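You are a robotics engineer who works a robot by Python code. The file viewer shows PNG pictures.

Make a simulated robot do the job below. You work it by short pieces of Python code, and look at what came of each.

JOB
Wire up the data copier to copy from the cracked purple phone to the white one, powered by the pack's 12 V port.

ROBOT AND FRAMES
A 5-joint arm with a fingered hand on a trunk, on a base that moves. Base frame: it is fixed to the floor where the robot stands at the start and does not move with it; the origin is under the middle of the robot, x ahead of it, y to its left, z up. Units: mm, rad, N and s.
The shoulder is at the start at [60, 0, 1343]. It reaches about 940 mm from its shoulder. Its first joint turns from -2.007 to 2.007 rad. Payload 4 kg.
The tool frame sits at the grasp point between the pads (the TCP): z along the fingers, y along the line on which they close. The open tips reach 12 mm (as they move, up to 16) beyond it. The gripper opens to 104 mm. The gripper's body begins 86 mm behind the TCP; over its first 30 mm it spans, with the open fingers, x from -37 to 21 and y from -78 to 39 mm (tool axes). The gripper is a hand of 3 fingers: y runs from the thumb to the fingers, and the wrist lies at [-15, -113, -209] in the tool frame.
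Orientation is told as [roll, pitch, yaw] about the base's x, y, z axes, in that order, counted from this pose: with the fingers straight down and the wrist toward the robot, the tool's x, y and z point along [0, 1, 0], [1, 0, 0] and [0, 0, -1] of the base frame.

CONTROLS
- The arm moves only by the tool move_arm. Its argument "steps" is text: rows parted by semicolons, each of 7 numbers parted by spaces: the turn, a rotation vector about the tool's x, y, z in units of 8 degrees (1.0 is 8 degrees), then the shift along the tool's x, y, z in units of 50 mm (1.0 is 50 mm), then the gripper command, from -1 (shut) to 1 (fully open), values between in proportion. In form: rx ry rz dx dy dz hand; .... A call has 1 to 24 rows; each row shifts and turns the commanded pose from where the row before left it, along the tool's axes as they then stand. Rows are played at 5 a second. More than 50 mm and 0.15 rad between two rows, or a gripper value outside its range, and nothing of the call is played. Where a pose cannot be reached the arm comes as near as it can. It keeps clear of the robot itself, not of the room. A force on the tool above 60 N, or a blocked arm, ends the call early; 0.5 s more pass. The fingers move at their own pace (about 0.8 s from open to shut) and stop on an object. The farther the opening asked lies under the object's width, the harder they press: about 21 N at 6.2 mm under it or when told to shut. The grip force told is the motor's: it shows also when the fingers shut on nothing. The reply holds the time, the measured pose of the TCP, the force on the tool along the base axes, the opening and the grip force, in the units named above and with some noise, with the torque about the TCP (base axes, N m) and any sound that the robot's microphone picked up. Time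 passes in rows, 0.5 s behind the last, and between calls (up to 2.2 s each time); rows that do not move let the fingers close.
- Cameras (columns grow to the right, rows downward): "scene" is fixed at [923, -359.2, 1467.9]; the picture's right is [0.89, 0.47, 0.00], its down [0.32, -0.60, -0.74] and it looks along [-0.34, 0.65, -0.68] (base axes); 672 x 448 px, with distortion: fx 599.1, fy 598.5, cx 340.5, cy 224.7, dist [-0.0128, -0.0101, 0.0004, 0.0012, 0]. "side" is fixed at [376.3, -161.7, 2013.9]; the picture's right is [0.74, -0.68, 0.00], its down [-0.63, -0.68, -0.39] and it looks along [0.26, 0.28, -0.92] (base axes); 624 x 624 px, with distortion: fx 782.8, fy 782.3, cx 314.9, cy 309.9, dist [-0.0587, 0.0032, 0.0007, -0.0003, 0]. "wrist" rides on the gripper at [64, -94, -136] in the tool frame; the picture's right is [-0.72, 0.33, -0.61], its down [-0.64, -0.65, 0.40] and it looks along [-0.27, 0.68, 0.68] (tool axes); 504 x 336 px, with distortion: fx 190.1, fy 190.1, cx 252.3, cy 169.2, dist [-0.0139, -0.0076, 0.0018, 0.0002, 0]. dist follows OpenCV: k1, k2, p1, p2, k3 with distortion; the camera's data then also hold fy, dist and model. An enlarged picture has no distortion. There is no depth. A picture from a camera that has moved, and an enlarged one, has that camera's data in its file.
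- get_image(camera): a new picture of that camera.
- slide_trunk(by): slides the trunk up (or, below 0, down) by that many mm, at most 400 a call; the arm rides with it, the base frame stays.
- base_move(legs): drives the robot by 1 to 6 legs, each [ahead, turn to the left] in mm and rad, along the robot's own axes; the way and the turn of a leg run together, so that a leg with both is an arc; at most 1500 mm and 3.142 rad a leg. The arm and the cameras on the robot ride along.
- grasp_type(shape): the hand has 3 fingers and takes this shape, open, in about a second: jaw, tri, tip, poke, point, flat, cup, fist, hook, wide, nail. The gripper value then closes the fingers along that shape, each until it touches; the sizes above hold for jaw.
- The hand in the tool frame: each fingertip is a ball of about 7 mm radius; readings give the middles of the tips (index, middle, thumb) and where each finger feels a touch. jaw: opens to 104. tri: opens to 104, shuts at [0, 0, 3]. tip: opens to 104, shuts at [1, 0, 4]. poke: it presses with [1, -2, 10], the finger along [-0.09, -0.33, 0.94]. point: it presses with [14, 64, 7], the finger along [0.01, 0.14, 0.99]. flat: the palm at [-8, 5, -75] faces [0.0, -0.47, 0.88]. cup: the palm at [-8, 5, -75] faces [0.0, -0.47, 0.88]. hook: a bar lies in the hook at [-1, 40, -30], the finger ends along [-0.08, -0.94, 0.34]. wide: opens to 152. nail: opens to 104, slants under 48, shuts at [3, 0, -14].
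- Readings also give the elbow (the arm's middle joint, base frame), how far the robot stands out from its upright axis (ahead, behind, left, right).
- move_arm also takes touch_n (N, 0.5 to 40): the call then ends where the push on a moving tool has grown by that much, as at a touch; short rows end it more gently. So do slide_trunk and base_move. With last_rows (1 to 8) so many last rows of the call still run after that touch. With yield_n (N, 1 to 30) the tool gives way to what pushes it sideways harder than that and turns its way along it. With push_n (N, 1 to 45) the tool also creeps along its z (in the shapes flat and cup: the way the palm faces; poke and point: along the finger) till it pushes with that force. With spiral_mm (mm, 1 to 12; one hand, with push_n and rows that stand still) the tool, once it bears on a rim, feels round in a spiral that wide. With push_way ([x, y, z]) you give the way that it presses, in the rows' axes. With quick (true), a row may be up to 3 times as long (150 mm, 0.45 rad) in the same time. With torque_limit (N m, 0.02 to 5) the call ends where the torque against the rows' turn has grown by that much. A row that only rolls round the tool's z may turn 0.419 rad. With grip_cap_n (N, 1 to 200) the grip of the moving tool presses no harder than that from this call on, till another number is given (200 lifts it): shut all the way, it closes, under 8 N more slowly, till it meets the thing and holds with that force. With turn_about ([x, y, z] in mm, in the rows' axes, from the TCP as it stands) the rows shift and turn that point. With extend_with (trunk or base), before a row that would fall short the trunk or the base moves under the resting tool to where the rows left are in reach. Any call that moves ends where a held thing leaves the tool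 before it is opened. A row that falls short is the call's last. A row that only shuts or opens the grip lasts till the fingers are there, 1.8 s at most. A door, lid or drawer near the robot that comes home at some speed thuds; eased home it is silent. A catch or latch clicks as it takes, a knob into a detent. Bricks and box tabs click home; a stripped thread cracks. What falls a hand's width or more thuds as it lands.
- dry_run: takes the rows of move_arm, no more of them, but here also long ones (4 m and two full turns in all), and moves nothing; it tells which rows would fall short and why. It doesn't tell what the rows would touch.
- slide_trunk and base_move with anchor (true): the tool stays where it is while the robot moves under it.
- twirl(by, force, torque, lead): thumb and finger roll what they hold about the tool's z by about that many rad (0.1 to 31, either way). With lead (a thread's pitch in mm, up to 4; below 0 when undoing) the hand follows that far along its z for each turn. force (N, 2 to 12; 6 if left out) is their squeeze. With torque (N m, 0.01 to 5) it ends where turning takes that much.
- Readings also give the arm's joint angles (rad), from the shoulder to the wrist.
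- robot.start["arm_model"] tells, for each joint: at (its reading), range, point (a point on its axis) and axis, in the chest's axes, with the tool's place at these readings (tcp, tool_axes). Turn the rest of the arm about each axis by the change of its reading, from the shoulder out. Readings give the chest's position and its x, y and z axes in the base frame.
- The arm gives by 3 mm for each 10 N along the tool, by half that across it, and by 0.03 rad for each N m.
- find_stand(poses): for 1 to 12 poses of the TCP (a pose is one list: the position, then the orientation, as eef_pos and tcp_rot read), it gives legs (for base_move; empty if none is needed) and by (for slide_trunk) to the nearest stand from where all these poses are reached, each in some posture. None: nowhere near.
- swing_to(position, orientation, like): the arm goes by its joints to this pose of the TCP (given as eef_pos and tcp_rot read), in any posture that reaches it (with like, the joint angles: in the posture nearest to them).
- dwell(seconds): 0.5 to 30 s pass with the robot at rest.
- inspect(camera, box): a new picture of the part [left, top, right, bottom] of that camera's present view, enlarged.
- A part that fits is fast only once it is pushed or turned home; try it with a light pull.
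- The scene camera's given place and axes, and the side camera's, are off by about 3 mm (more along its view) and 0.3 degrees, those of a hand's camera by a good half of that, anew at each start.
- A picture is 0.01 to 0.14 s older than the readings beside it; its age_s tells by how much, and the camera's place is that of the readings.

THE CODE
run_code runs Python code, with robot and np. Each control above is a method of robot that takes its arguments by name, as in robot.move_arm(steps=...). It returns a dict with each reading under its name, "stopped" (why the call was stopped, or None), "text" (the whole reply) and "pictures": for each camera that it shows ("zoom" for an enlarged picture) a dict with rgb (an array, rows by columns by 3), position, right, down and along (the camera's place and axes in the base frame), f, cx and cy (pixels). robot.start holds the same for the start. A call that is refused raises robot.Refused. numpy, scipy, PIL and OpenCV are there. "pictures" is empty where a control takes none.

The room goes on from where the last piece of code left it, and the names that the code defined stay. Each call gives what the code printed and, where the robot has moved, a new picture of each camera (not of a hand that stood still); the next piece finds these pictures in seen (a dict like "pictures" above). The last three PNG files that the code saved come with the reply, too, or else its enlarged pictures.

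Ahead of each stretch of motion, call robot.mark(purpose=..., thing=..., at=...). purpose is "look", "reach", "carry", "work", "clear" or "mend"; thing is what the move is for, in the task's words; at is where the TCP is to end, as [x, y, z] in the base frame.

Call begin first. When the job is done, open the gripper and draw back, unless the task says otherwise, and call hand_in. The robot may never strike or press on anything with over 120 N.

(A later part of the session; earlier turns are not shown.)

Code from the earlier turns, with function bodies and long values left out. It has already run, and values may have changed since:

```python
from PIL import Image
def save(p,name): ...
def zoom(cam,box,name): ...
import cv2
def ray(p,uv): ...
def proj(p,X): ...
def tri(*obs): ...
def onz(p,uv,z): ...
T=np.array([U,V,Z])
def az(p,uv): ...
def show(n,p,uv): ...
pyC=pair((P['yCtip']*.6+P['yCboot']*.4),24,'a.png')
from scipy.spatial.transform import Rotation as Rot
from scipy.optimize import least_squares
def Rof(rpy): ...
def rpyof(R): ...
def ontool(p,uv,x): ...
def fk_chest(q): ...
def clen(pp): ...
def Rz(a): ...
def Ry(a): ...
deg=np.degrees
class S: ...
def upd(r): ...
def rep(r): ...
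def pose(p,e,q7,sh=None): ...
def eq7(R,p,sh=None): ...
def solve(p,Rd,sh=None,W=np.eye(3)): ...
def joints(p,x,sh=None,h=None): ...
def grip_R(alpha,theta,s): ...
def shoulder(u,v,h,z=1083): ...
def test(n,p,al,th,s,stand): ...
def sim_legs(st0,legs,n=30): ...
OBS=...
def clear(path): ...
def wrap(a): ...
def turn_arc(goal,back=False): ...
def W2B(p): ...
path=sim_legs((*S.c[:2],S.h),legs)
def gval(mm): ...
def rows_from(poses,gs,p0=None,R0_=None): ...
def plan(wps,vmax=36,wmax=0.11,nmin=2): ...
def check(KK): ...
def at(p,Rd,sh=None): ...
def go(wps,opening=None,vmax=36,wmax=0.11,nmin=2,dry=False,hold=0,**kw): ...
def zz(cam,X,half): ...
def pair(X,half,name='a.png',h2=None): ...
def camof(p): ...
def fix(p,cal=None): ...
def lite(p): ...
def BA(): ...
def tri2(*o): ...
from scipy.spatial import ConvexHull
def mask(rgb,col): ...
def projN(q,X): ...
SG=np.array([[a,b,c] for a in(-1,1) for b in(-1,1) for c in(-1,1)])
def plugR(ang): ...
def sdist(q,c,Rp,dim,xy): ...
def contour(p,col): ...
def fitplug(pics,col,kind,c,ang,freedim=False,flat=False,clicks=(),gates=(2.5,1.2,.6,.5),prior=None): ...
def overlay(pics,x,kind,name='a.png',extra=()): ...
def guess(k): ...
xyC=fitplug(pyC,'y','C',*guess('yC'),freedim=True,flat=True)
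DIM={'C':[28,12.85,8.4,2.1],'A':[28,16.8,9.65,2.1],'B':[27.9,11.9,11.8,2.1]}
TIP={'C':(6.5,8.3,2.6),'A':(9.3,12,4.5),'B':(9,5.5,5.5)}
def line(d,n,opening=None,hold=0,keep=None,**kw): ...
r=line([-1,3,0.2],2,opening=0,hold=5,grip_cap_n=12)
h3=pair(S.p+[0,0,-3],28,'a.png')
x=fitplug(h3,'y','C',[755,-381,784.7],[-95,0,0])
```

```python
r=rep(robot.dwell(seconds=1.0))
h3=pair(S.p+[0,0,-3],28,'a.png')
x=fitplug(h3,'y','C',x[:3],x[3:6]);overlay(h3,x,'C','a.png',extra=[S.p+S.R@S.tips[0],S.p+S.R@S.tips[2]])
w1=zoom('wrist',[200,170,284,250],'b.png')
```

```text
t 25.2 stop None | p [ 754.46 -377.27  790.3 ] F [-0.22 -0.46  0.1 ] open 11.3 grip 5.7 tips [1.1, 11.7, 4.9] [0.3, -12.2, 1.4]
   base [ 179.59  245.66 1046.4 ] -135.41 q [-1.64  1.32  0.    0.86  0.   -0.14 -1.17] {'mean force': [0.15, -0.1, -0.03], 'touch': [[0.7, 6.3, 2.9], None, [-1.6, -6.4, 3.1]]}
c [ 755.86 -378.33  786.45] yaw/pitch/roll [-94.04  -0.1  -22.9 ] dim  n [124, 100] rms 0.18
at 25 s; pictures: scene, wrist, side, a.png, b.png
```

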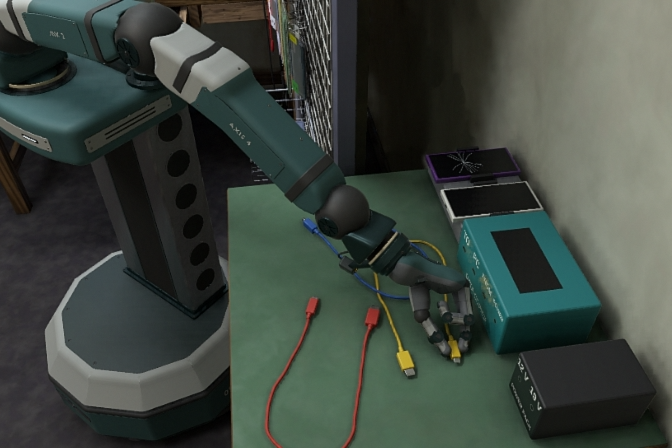

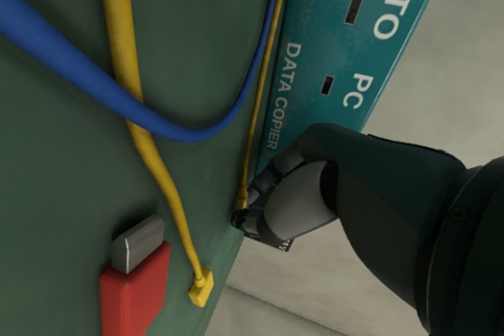

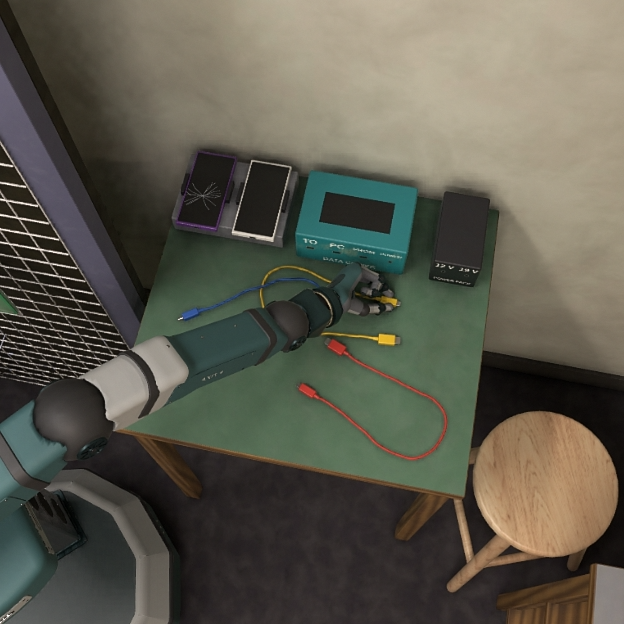

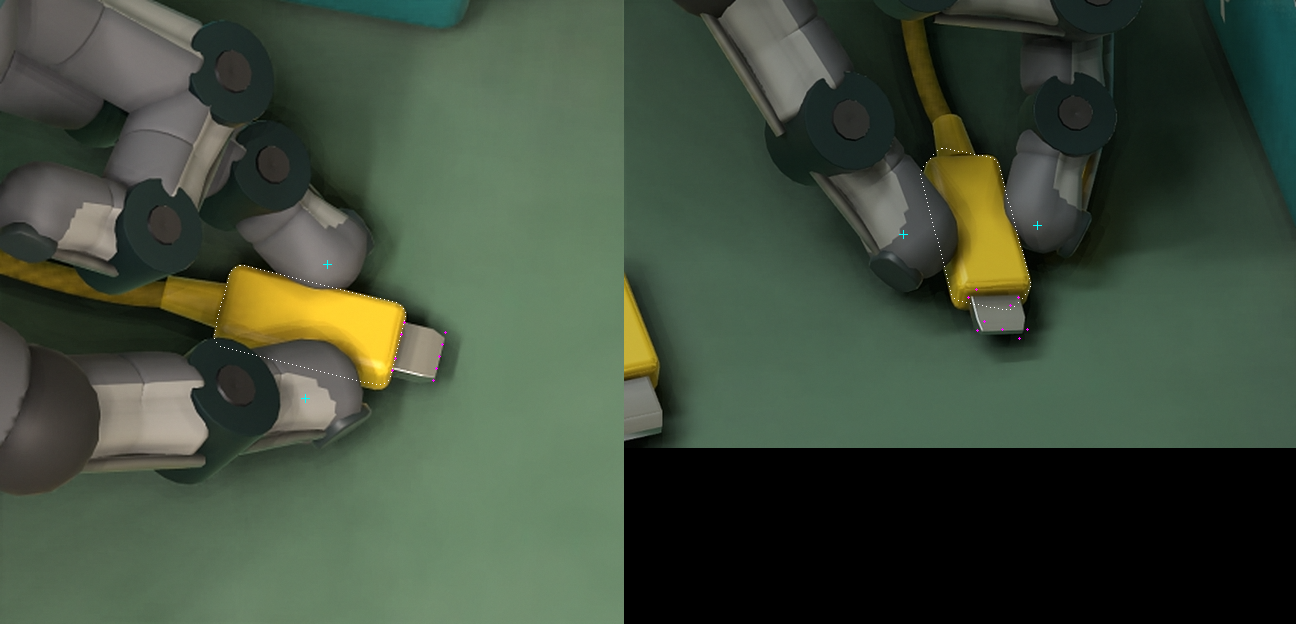

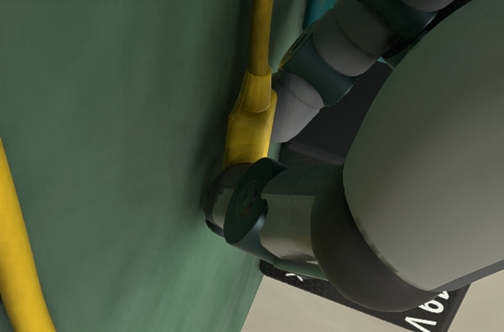

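```python
r=line([0,0,0],1,opening=0,hold=4,grip_cap_n=200)
h3=pair(S.p+[0,0,-3],28,'a.png')
x=fitplug(h3,'y','C',[756,-378.3,785],[-94,0,0],prior=lambda x:x[5:6]*0.3);overlay(h3,x,'C','a.png',extra=[S.p+S.R@S.tips[0],S.p+S.R@S.tips[2]])
```

```text
t 26.3 stop None | p [ 754.46 -377.27  790.3 ] F [ 0.7  -0.39  0.7 ] open 10.7 grip 8.9 tips [0.6, 11.1, 3.8] [0.0, -11.6, 2.5]
   base [ 179.59  245.66 1046.4 ] -135.41 q [-1.64  1.32  0.    0.86  0.   -0.14 -1.17] {'mean force': [-0.03, 0.01, 0.11], 'touch': [[1.7, 7.6, 2.5], None, [0.1, -5.8, 3.3]], "joints allow a turn about the tool's z of": [0.0, 0.0]}
   went [0. 0. 0.]
c [ 755.94 -378.14  785.35] yaw/pitch/roll [-91.71  -0.16  -0.15] dim  n [127, 103] rms 0.14
at 26 s; pictures: scene, wrist, side, a.png
```

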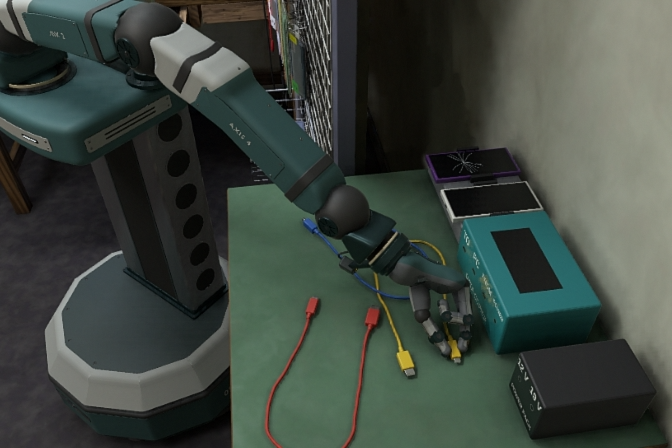

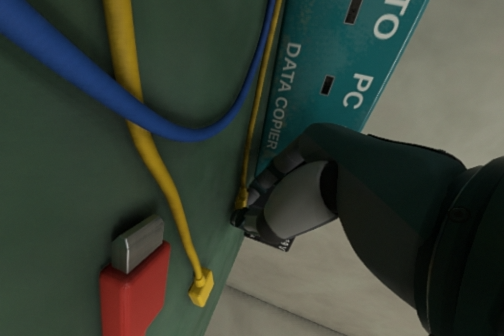

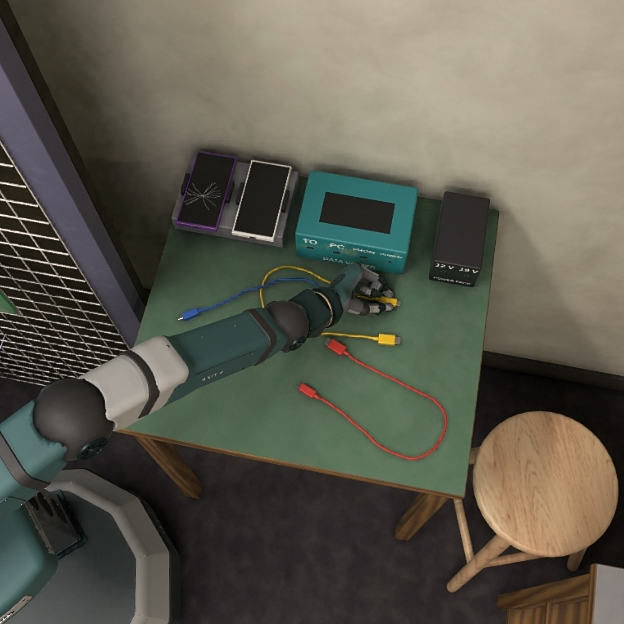

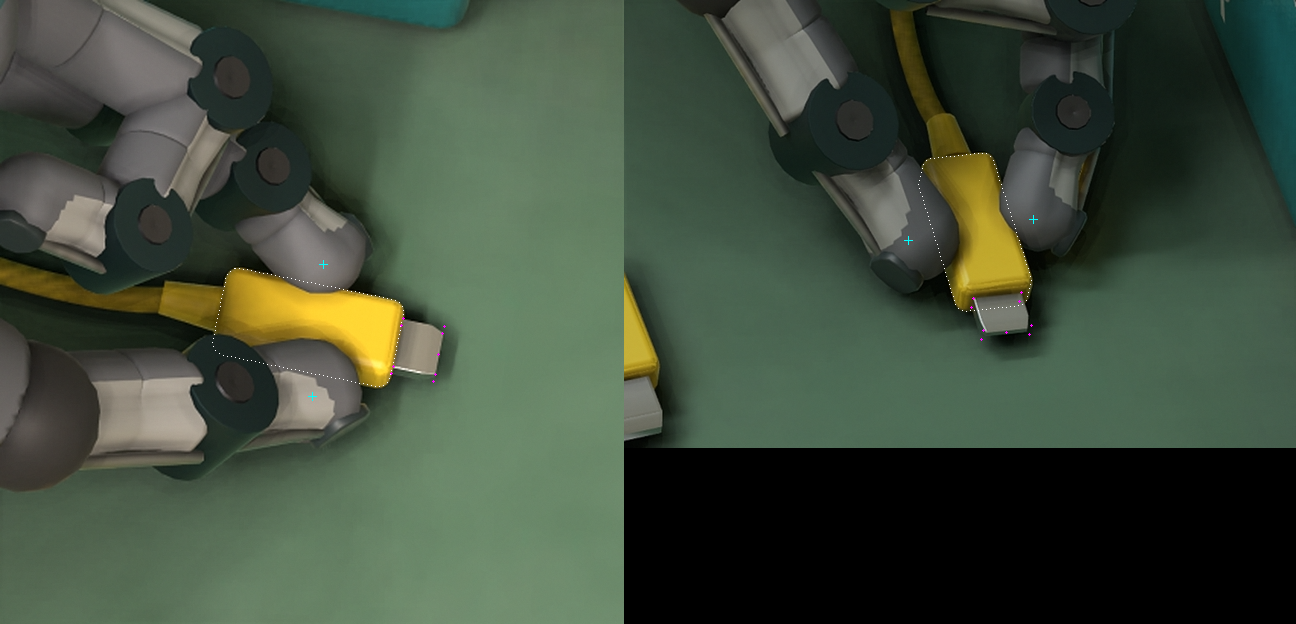

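```python
def inhand(x): return S.R.T@(x[:3]-S.p),S.R.T@plugR(x[3:6])
def outhand(G,p=None,R=None):
    p=S.p if p is None else p;R=S.R if R is None else R
    Rp=R@G[1];a=Rot.from_matrix(Rp).as_euler('xyz',degrees=True);return p+R@G[0],[a[2],-a[1],a[0]]
G=inhand(x);print(G[0])
robot.mark(purpose="carry",thing="yellow cable's small plug to the purple phone",at=W2B([735,-45,870]))
x0=eq7(S.R,S.p)
r=go([((751,-375,812),x0),((680,-302,872),x0)],vmax=18)
c,a=outhand(G);h3=pair(c,30,'a.png')
x=fitplug(h3,'y','C',c,a,prior=lambda x:(x[5:6]-a[2])*0.1);overlay(h3,x,'C','a.png');print(c,a)
```

```text
[3.47 1.37 3.68]
rows 10 qmin [-1.65  0.85  0.87 -0.36 -1.17] qmax [-1.64  1.3   1.56 -0.13 -1.17] Dmax 660 ok
t 28.8 stop None | p [ 682.75 -302.46  870.2 ] F [-0.24 -0.32  0.  ] open 12.7 grip 9.6 tips [1.4, 11.7, 3.3] [0.7, -12.0, 2.0]
   base [ 179.59  245.66 1046.4 ] -135.41 q [-1.65  0.85  0.    1.55  0.   -0.37 -1.17] {'touch': [[1.4, 7.4, 2.8], None, [-0.2, -6.2, 2.8]], "joints allow a turn about the tool's z of": [0.0, 0.0]}
   miss [ 2.75 -0.46 -1.8 ] [ 0.02 -0.07  0.04]
c [ 682.67 -302.85  865.77] yaw/pitch/roll [-90.03   3.7    0.52] dim  n [133, 90] rms 0.15
[ 684.24 -303.33  865.25] [np.float64(-91.25196302454067), np.float64(-0.10070878124971673), np.float64(-0.1372678286298846)]
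at 29 s; pictures: scene, wrist, side, a.png
```

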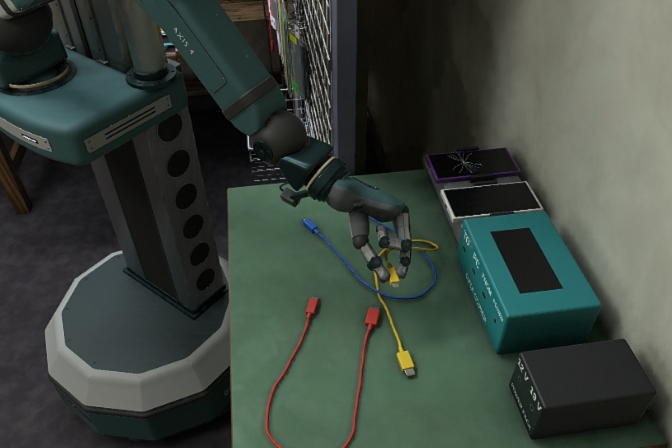

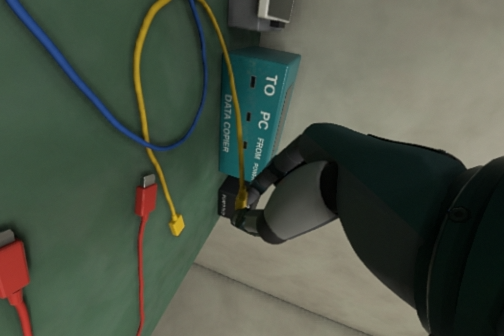

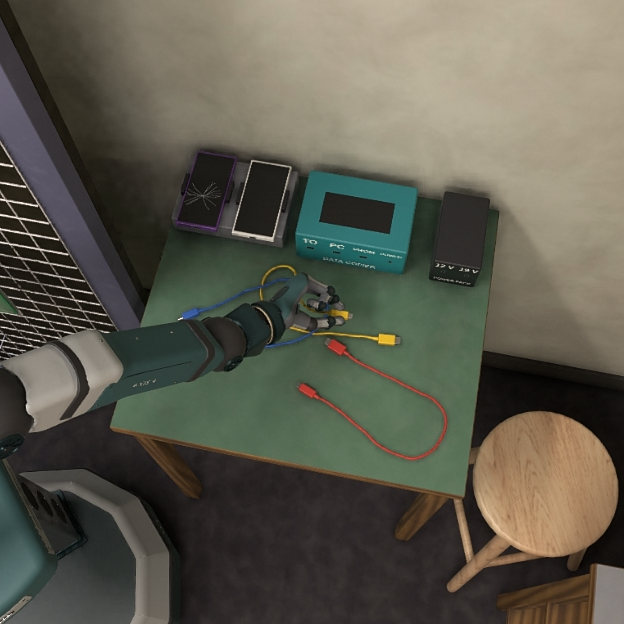

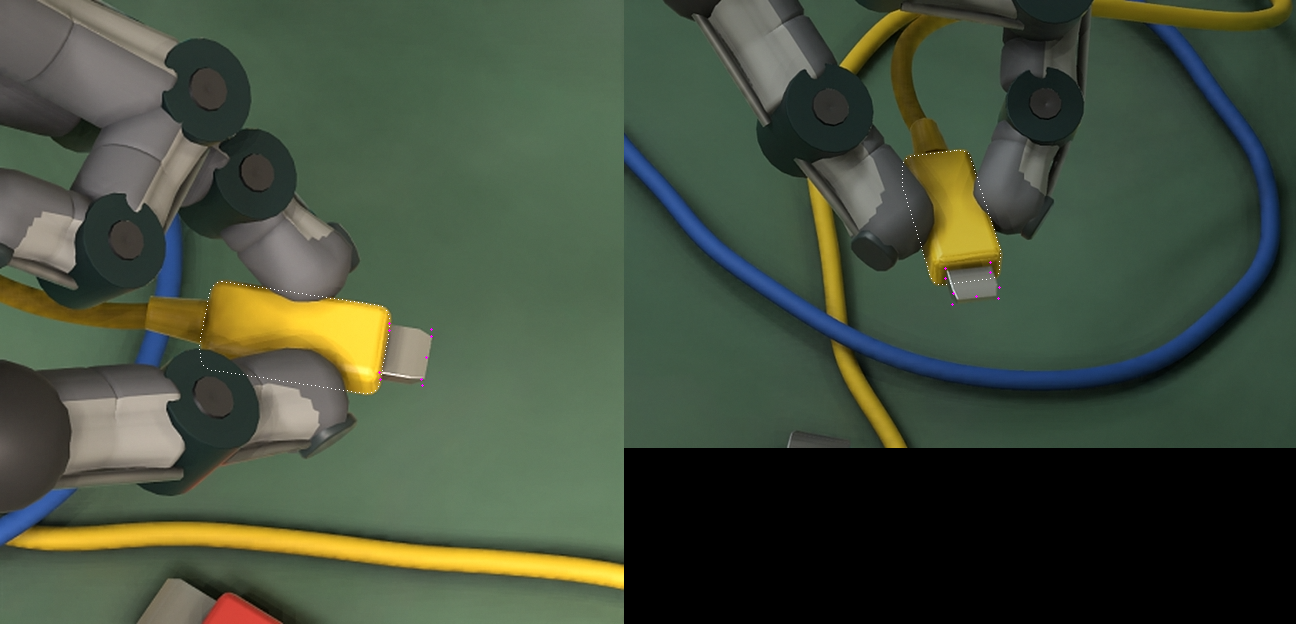

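```python
def now():
    return upd(robot.get_image(camera='wrist'))
now();print(S.p);G=inhand(x);print(G[0])
def arc_to(goal,back=False):
    d=np.array(goal[:2])-S.c[:2];ch=np.arctan2(d[1],d[0])+(np.pi if back else 0);half=wrap(ch-S.h)
    L=np.linalg.norm(d)*(half/np.sin(half) if abs(half)>1e-6 else 1);return [float(-L if back else L),float(2*half)]
def clear(path):
    best=(1e9,None)
    for u,v,h in path:
        for (ou,ov),rr in OBS:
            c=np.hypot(ou-u,ov-v)-290-rr
            if c<best[0]: best=(round(c),(ou,ov),(round(u),round(v)))
    return best
leg=arc_to((125,-464));path=sim_legs((*S.c[:2],S.h),[leg]);print(leg,path[-1],clear(path))
r=rep(robot.base_move(legs=[[leg[0]*.6,leg[1]*.6]]));print(path[18],deg(path[18][2]))
h3=pair(S.p+[0,-40,-50],90,'a.png')
```

```text
Traceback (most recent call last):
  File "code32", line 3, in <module>
    now();print(S.p);G=inhand(x);print(G[0])
    ~~~^^
  File "code32", line 2, in now
    return upd(robot.get_image(camera='wrist'))
  File "code14", line 9, in upd
    S.r=r;S.p=T@np.array(r['eef_pos']);S.R=T@Rof(r['tcp_rot']);S.q=np.array(r['joint angles'])
                         ~^^^^^^^^^^^
KeyError: 'eef_pos'
at 29 s; pictures: none, as the robot has not moved
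```

```python
g=robot.get_image(camera='wrist');print(g.keys(),g['text'])
CAMT=S.R.T@(T@g['pictures']['wrist']['position']-S.p);print(CAMT)
G=inhand(x)
def arc_to(goal,back=False):
    d=np.array(goal[:2])-S.c[:2];ch=np.arctan2(d[1],d[0])+(np.pi if back else 0);half=wrap(ch-S.h)
    L=np.linalg.norm(d)*(half/np.sin(half) if abs(half)>1e-6 else 1);return [float(-L if back else L),float(2*half)]
def clear(path):
    best=(1e9,None)
    for u,v,h in path:
        for (ou,ov),rr in OBS:
            c=np.hypot(ou-u,ov-v)-290-rr
            if c<best[0]: best=(round(c),(ou,ov),(round(u),round(v)))
    return best
leg=arc_to((125,-464));path=sim_legs((*S.c[:2],S.h),[leg]);print(leg,path[-1],clear(path))
r=rep(robot.base_move(legs=[[leg[0]*.6,leg[1]*.6]]));print(path[18],deg(path[18][2]))
h3=pair(S.p+[0,-40,-50],90,'a.png')
```

```text
dict_keys(['stopped', 'text', 'taken', 'pictures']) taken
[  63.19  -94.49 -135.58]
[776.3858981813571, 1.4317142171475243] [ 124.99 -464.07   -0.93] (14, (375, -661), (125, -464))
t 32.0 stop None | p [ 760.24 -151.75  870.6 ] F [-0.24 -0.32 -0.2 ] open 11.9 grip 9.3 tips [0.6, 12.1, 3.5] [0.5, -11.0, 1.9]
   base [  19.88 -180.58 1045.9 ] -85.87 q [-1.65  0.85  0.    1.56  0.   -0.37 -1.17] {'touch': [[1.0, 7.1, 3.0], None, [0.6, -5.9, 2.4]]}
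[  19.16 -176.57   -1.5 ] -86.19550779166174
at 32 s; pictures: scene, wrist, side, a.png
```

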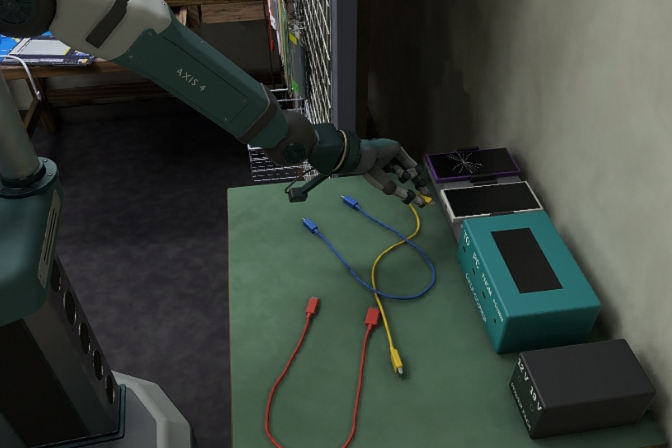

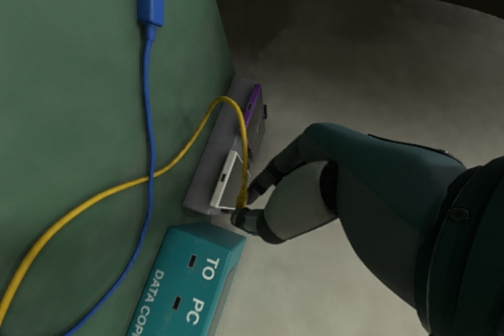

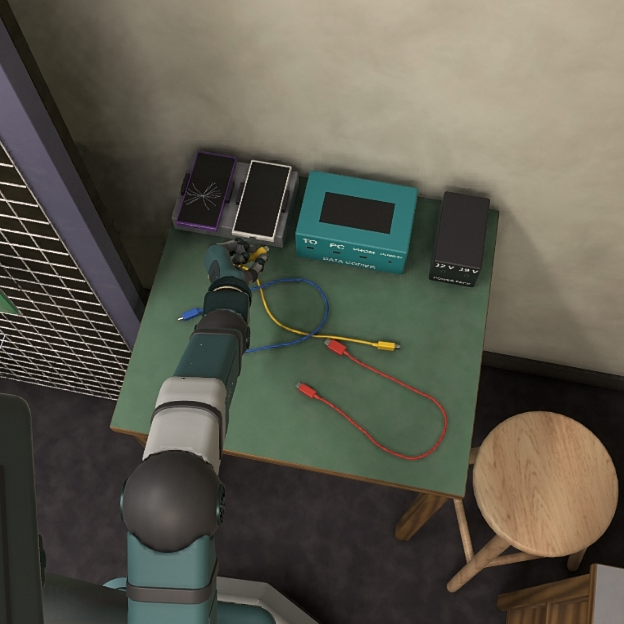

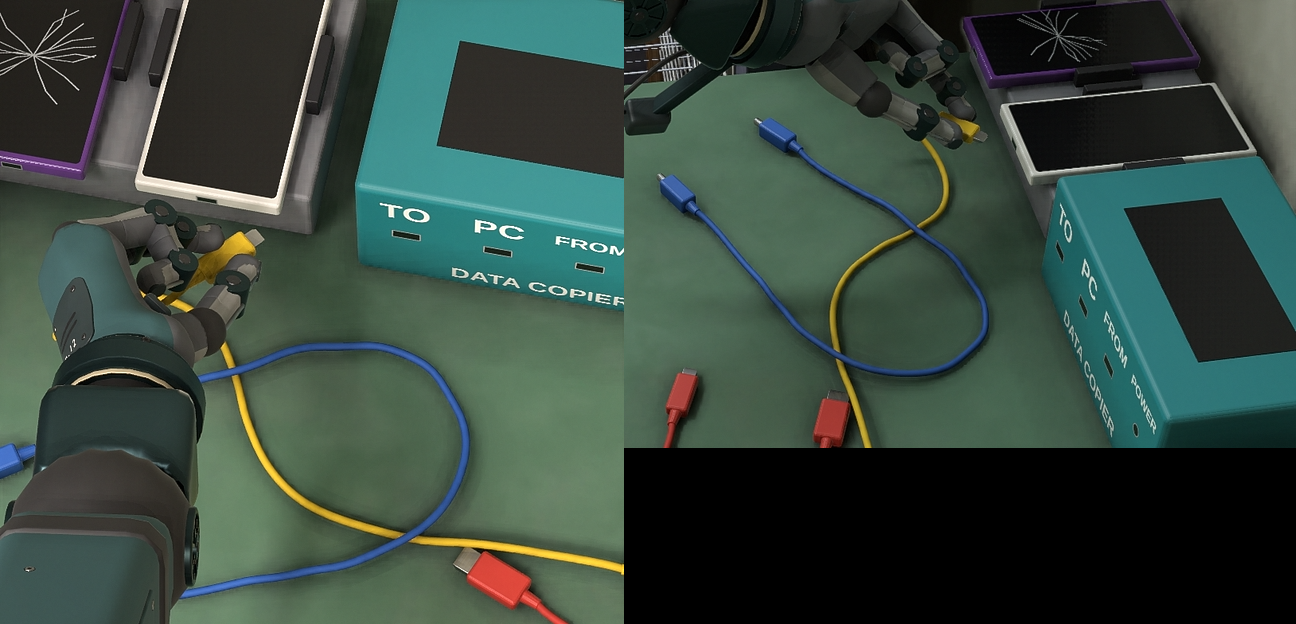

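```python
leg=arc_to((122,-462));path=sim_legs((*S.c[:2],S.h),[leg]);print(leg,path[-1],clear(path))
r=rep(robot.base_move(legs=[leg]))
c,a=outhand(G);print(c,a);h3=pair(c,28,'a.png')
x=fitplug(h3,'y','C',c,a,prior=lambda x:(x[5:6]-a[2])*0.1);overlay(h3,x,'C','a.png')
h4=pair([678,-385,785],28,'b.png')
```

```text
[303.2137268626509, 0.5518647562326642] [ 122.   -462.     -0.95] (18, (375, -661), (122, -462))
t 34.6 stop None | p [739.67 -53.38 871.3 ] F [-0.24  0.18 -0.6 ] open 11.9 grip 9.7 tips [0.6, 12.1, 3.5] [0.5, -11.0, 1.9]
   base [ 123.72 -465.85 1047.4 ] -54.08 q [-1.65  0.85  0.    1.56  0.   -0.37 -1.17] {'touch': [[2.0, 7.0, 3.6], None, [-0.1, -5.5, 2.8]]}
[740.05 -53.52 866.87] [np.float64(-8.735815801012807), np.float64(3.8610317841712978), np.float64(0.597803435194459)]
c [742.29 -51.64 864.79] yaw/pitch/roll [-3.89  5.14  3.02] dim  n [110, 56] rms 0.24
at 35 s; pictures: scene, wrist, side, a.png, b.png
```

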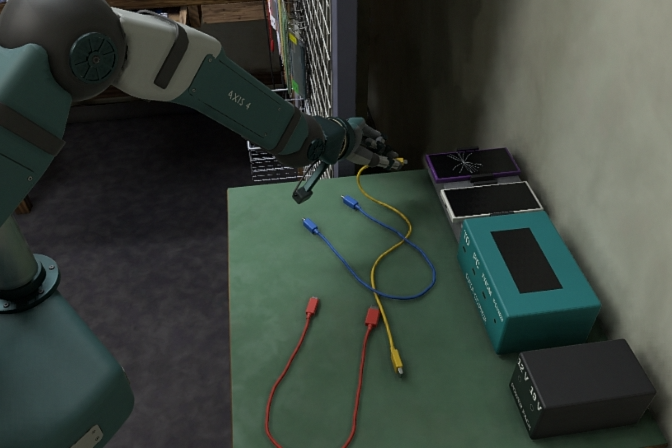

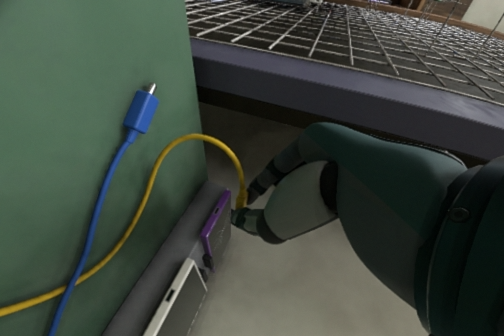

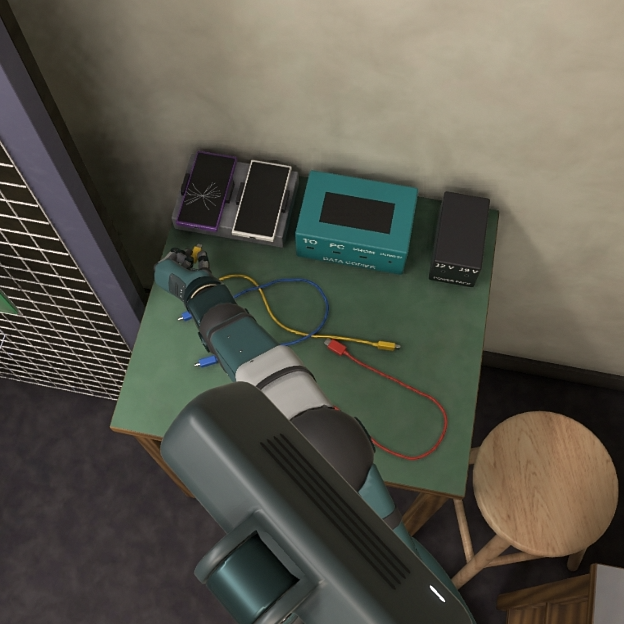

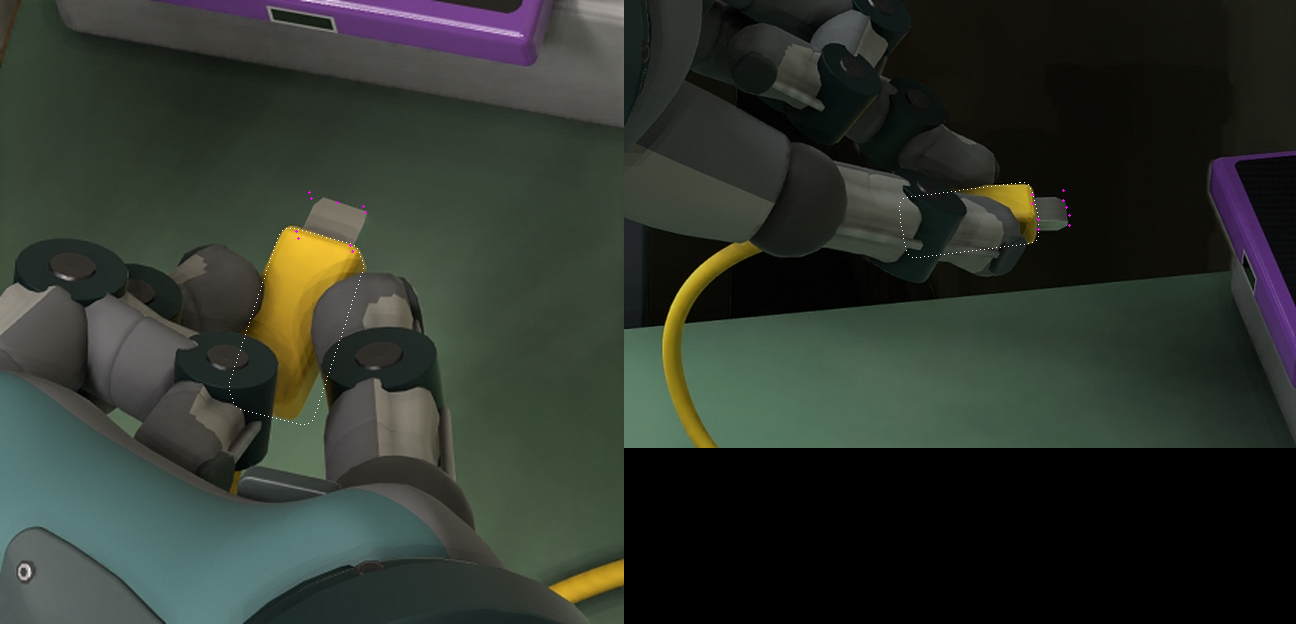

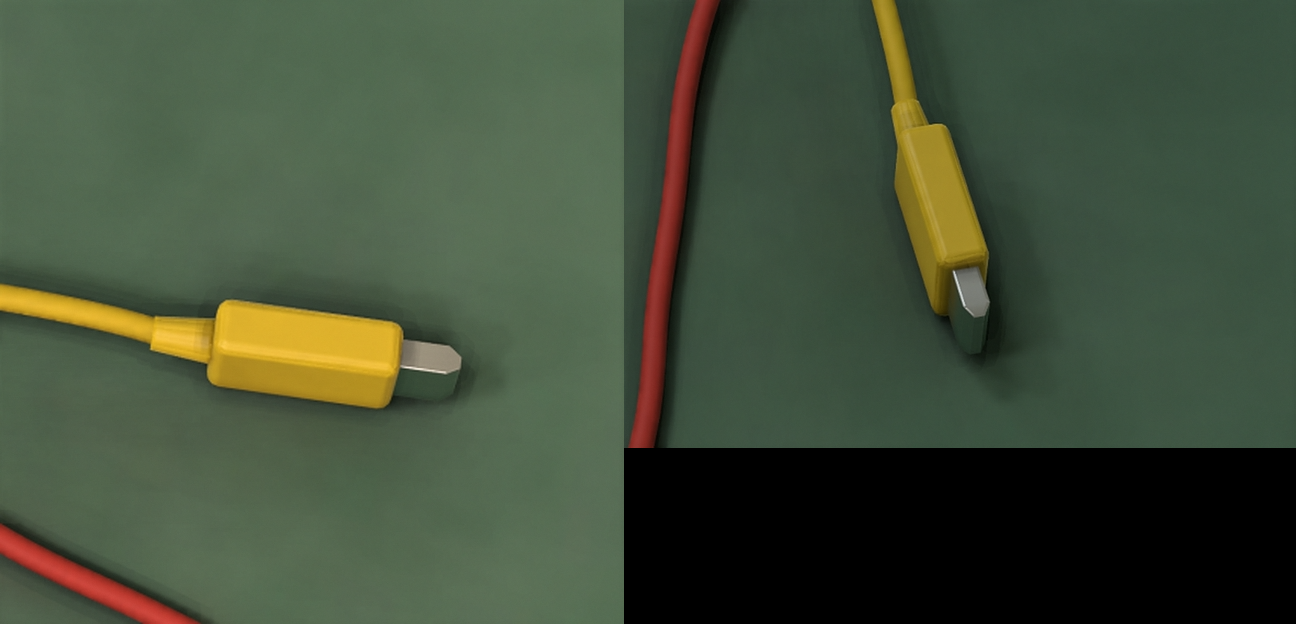

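```python
def wz(X,half=28):
    p=robot.get_image(camera='wrist')['pictures']['wrist'];c=proj(fix(p),X);hx=half*1.5
    c[0]=np.clip(c[0],hx,504-hx);c[1]=np.clip(c[1],half,336-half)
    return robot.inspect(camera='wrist',box=[int(round(c[0]-hx)),int(round(c[1]-half)),int(round(c[0]+hx)),int(round(c[1]+half))])['pictures']['zoom']
def hulld(uv,xy):
    hv=uv[ConvexHull(uv).vertices];a=hv;ab=np.roll(hv,-1,0)-a
    t=np.clip(((xy[:,None]-a)*ab).sum(2)/(ab*ab).sum(1),0,1);d=np.linalg.norm(xy[:,None]-a-t[...,None]*ab,axis=2).min(1)
    cr=ab[None,:,0]*(xy[:,None,1]-a[None,:,1])-ab[None,:,1]*(xy[:,None,0]-a[None,:,0]);return np.where((cr>0).all(1),-d,d)
ph_=np.linspace(0,2*np.pi,12,endpoint=False);CIR=np.stack([0*ph_,np.cos(ph_),np.sin(ph_)],1)
sp=np.array([[a,b,c] for a in(-1,0,1) for b in(-1,0,1) for c in(-1,0,1) if (a,b,c)!=(0,0,0)],float);sp/=np.linalg.norm(sp,axis=1)[:,None]
BOOT=[9.0,3.3,2.45]
def sdist(q,c,Rp,dim,xy):
    L,W,H,rr=dim;sc_=q['f']/((c-q['position'])@q['along'])
    X=np.array([s*(np.array([L,W,H])/2-rr)+rr*1.02*d for s in SG for d in sp if (d*s>=0).all()])
    B=np.r_[CIR*BOOT[1]+[-L/2,0,0],CIR*BOOT[2]+[-L/2-BOOT[0],0,0]]
    return np.minimum(hulld(projN(q,c+X@Rp.T),xy),hulld(projN(q,c+B@Rp.T),xy))/sc_
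def tipedges(kind):
    l,w,h=TIP[kind];L=DIM[kind][0]/2;cl,cw=CH[kind];E=[]
    if kind=='B': rings=[CIR*w/2+[L,0,0],CIR*w/2+[L+l-cl,0,0],CIR*(w/2-cw)+[L+l,0,0]]
    else:
        sq=np.array([[0,1,1],[0,-1,1],[0,-1,-1],[0,1,-1.]]);rings=[sq*[0,w/2,h/2]+[L,0,0],sq*[0,w/2,h/2]+[L+l-cl,0,0],sq*[0,w/2-cw,h/2-cw]+[L+l,0,0]]
    return rings
CH={'C':(2,0.9),'A':(2,1.2),'B':(2,1.2)}
def overlay(pics,x,kind,name='a.png',extra=()):
    ims=[]
    for p in pics:
        q=fix(p);im=p['rgb'].copy();Rp=plugR(x[3:6]);cc=projN(q,x[None,:3])[0];rr=q['f']/((x[:3]-q['position'])@q['along'])*30
        x0,x1,y0,y1=[int(np.clip(t,0,m)) for t,m in ((cc[0]-rr,im.shape[1]),(cc[0]+rr,im.shape[1]),(cc[1]-rr,im.shape[0]),(cc[1]+rr,im.shape[0]))]
        yy,xx=np.mgrid[y0:y1,x0:x1];xy=np.stack([xx.ravel(),yy.ravel()],1).astype(float)
        if len(xy):
            d=sdist(q,x[:3],Rp,x[6:],xy).reshape(xx.shape);cs,_=cv2.findContours((d<0).astype(np.uint8),cv2.RETR_LIST,cv2.CHAIN_APPROX_NONE)
            for c_ in cs:
                for u_,v_ in c_[::4,0]: im[v_+y0,u_+x0]=255
        for ring in tipedges(kind):
            for uv in projN(q,x[:3]+ring@Rp.T): cv2.circle(im,tuple(int(round(t)) for t in uv),1,(255,0,255),-1)
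        for X in extra: cv2.drawMarker(im,tuple(int(round(t)) for t in projN(q,np.array(X)[None])[0]),(0,255,255),cv2.MARKER_CROSS,9,1)
        ims.append(im)
    if len(ims)==3:
        out=np.zeros((448+336,624+672,3),np.uint8);out[:624,:624]=ims[0];out[:448,624:]=ims[1];out[448:448+ims[2].shape[0],624:624+ims[2].shape[1]]=ims[2]
    else:
        H=max(i.shape[0] for i in ims);out=np.hstack([np.pad(i,((0,H-i.shape[0]),(0,0),(0,0))) for i in ims])
    Image.fromarray(out).save(name)
x1=fitplug(pyC,'y','C',xyC[:3],xyC[3:6],flat=True);overlay(pyC,x1,'C','b.png')
x1=fitplug(h4,'y','A',[675,-383,788],[-88,0,90]);overlay(h4,x1,'A','c.png')
h3=[zz('side',x[:3],19),zz('scene',x[:3],16),wz(x[:3],24)]
x=fitplug(h3,'y','C',x[:3],x[3:6],gates=(1.2,.7,.4,.3));overlay(h3,x,'C','a.png')
print('hand alpha',deg(np.arctan2(S.R[1,1],S.R[0,1]))-90)
```

```text
c [ 777.46 -384.07  784.83] yaw/pitch/roll [-91.24  -0.    -0.  ] dim  n [336, 245] rms 0.1
c [ 674.05 -385.21  787.32] yaw/pitch/roll [-87.79   0.67  93.14] dim  n [227, 203] rms 0.14
c [742.01 -51.72 865.53] yaw/pitch/roll [-4.23  1.95 -4.1 ] dim  n [113, 88, 95] rms 0.16
hand alpha -2.1012172770484767
at 35 s; pictures: b.png, c.png, a.png
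```

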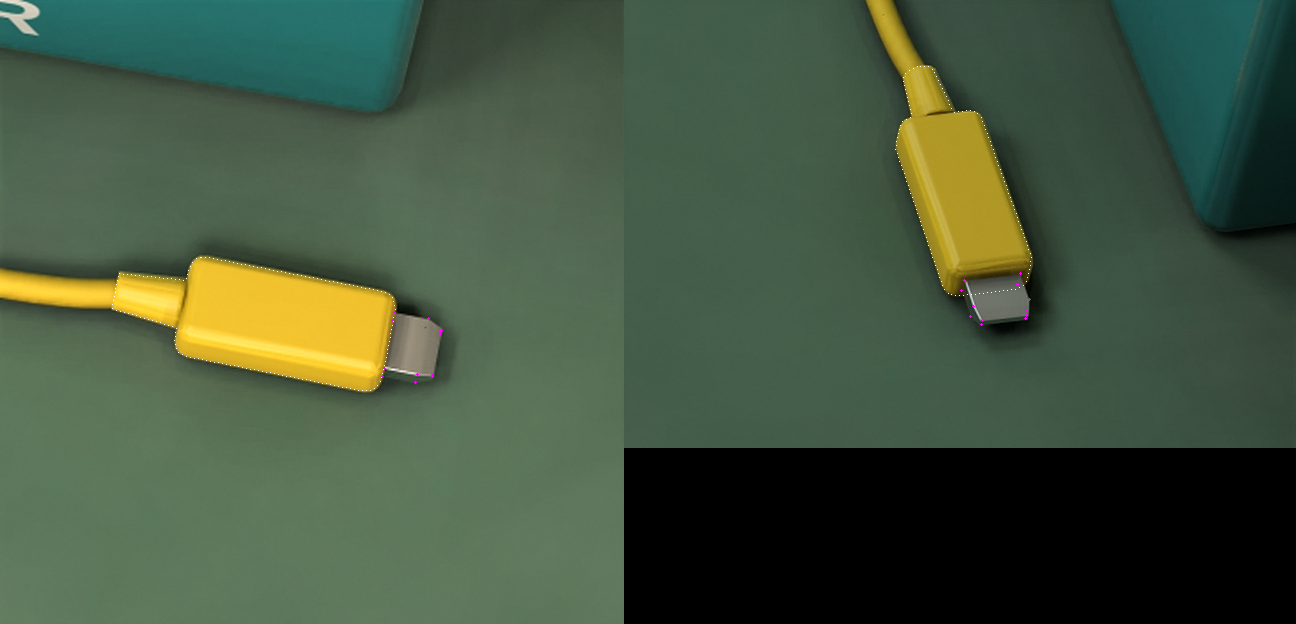

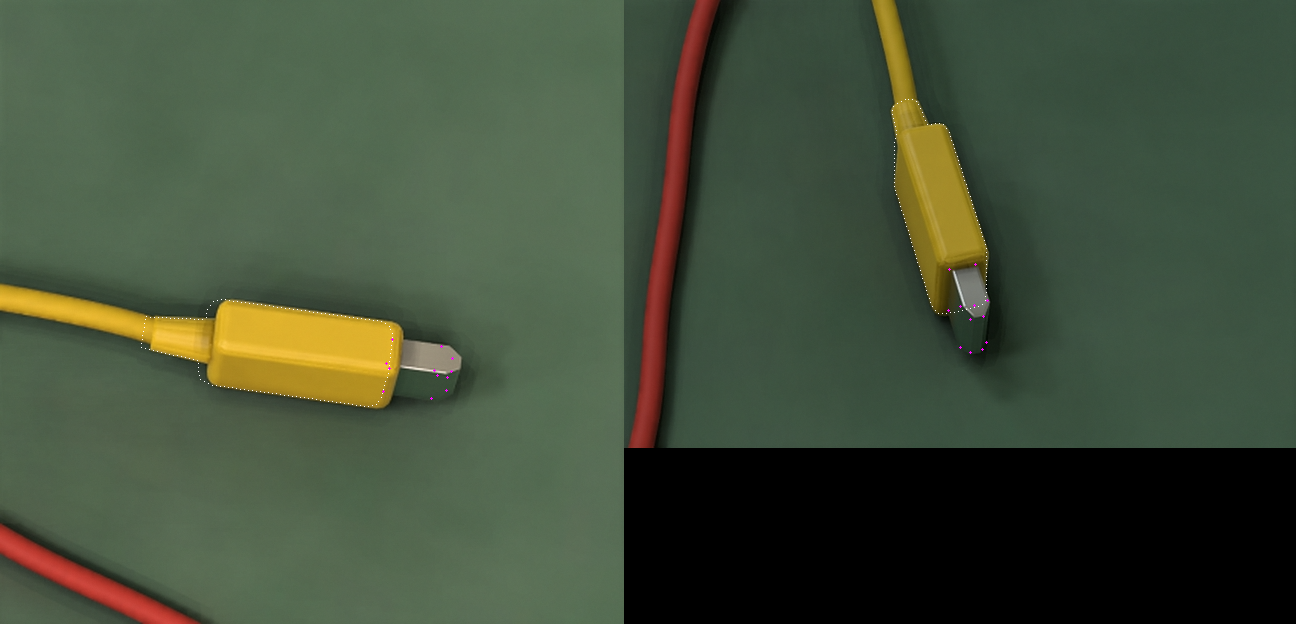

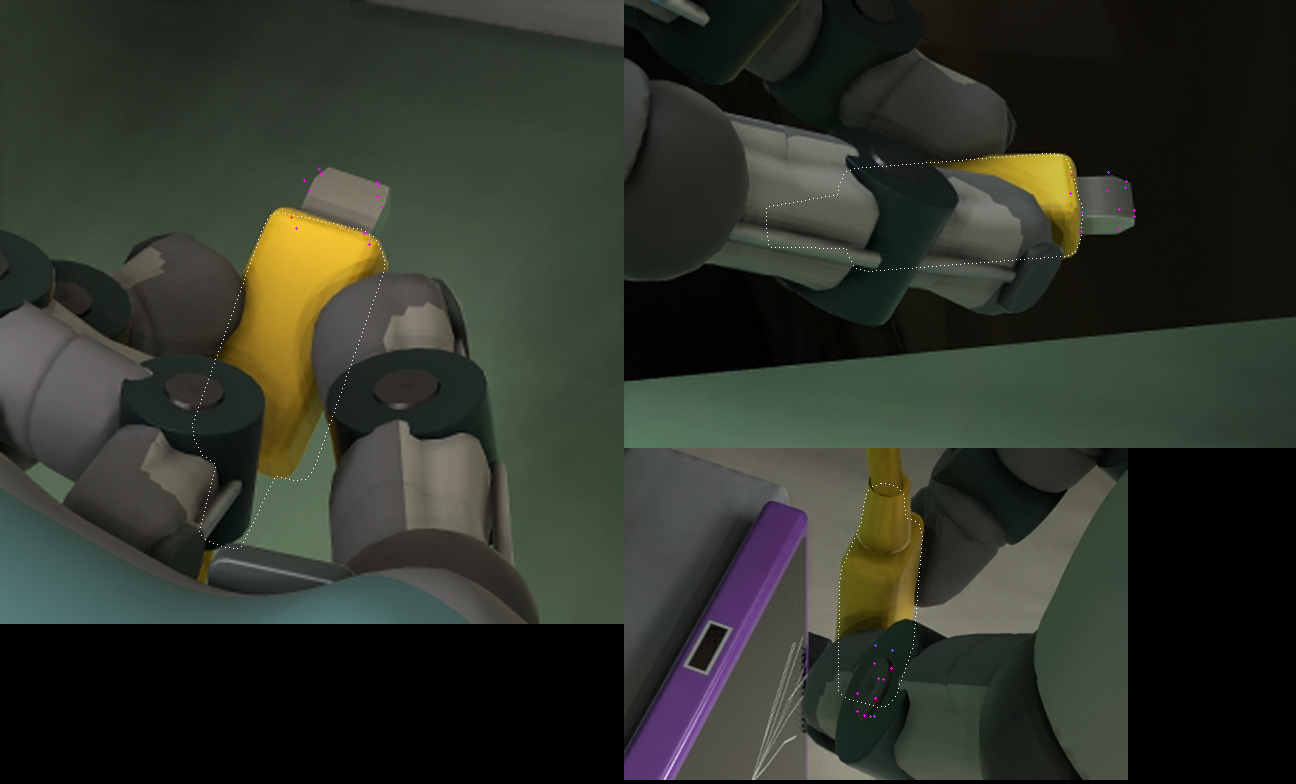

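```python
def shifted(q,s,c):
    q=dict(q);k=q['f']/((c-q['position'])@q['along']);q['cx']=q['cx']+s[0]*k;q['cy']=q['cy']+s[1]*k;return q
def fitplug(pics,col,kind,c,ang,flat=False,clicks=(),gates=(3,2,1.2,.7,.45),prior=None,quiet=False):
    Q0=[fix(p) for p in pics];C=[contour(p,col) for p in pics];dim=np.array(DIM[kind],float);c=np.array(c,float)
    x=np.array([*c,*ang,0,0],float)
    def cams(x): return [shifted(q,x[6:8],c) if camof(p)=='wrist' else q for p,q in zip(pics,Q0)]
    for gate in gates:
        sel=[xy[np.abs(sdist(q,x[:3],plugR(x[3:6]),dim,xy))<gate] if len(xy) else xy for q,xy in zip(cams(x),C)]
        def f(x):
            Q=cams(x);Rp=plugR(x[3:6]);e=[sdist(q,x[:3],Rp,dim,xy) for q,xy in zip(Q,sel) if len(xy)]
            for i,uv,loc in clicks:
                X=x[:3]+Rp@np.array(loc,float);e.append(np.repeat((projN(Q[i],X[None])[0]-uv)*((X-Q[i]['position'])@Q[i]['along'])/Q[i]['f'],20))
            e.append(x[6:]*0.1);e.append((x[4:6]-np.array(ang[1:]))*(1e2 if flat else 0.01))
            if prior is not None: e.append(prior(x))
            return np.concatenate(e)
        s_=least_squares(lambda d:f(x+d),np.zeros(8),loss='cauchy',f_scale=gate/3.5,diff_step=None,x_scale=[1,1,1,3,3,3,1,1]);x=x+s_.x
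    if not quiet: print('c',x[:3],'yaw/pitch/roll',x[3:6],'wrist shift',x[6:],'n',[len(s) for s in sel],'rms',np.sqrt(np.mean(s_.fun**2)).round(2))
    S.wshift=x[6:8];return np.r_[x[:6],dim]
_fix=fix
def overlay2(pics,x,kind,name='a.png',extra=()):
    pp=[]
    for p in pics:
        if camof(p)=='wrist':
            q=shifted(fix(p),S.wshift,x[:3]);p=dict(p);p['cx']=q['cx'];p['cy']=q['cy']
        pp.append(p)
    overlay(pp,x,kind,name,extra)
def tc(kind,ring,i): return tipedges(kind)[ring][i]   # corners: 0 top-left, 1 top-right, 2 bottom-right, 3 bottom-left
cl=[(0,(330,168),tc('C',2,0)),(0,(389,187),tc('C',2,1)),(0,(313,177),tc('C',1,0)),(1,(1130-624,186),tc('C',2,0)),(1,(1134-624,213),tc('C',2,1)),(1,(1110-624,176),tc('C',1,0))]
x=fitplug(h3,'y','C',[742,-52,865.5],[-8,3,0],clicks=cl,gates=(2,1.2,.7,.4));overlay2(h3,x,'C','a.png')
x1=fitplug(h4,'y','A',[675,-385,788],[-88,0,90]);overlay(h4,x1,'A','c.png')
```

```text
c [742.18 -50.95 865.76] yaw/pitch/roll [-9.56  1.93 -5.44] wrist shift [-0.67 -0.1 ] n [157, 102, 155] rms 0.14
c [ 674.01 -386.52  787.65] yaw/pitch/roll [-87.45  -0.16  92.95] wrist shift [0. 0.] n [297, 198] rms 0.16
at 35 s; pictures: a.png, c.png
```

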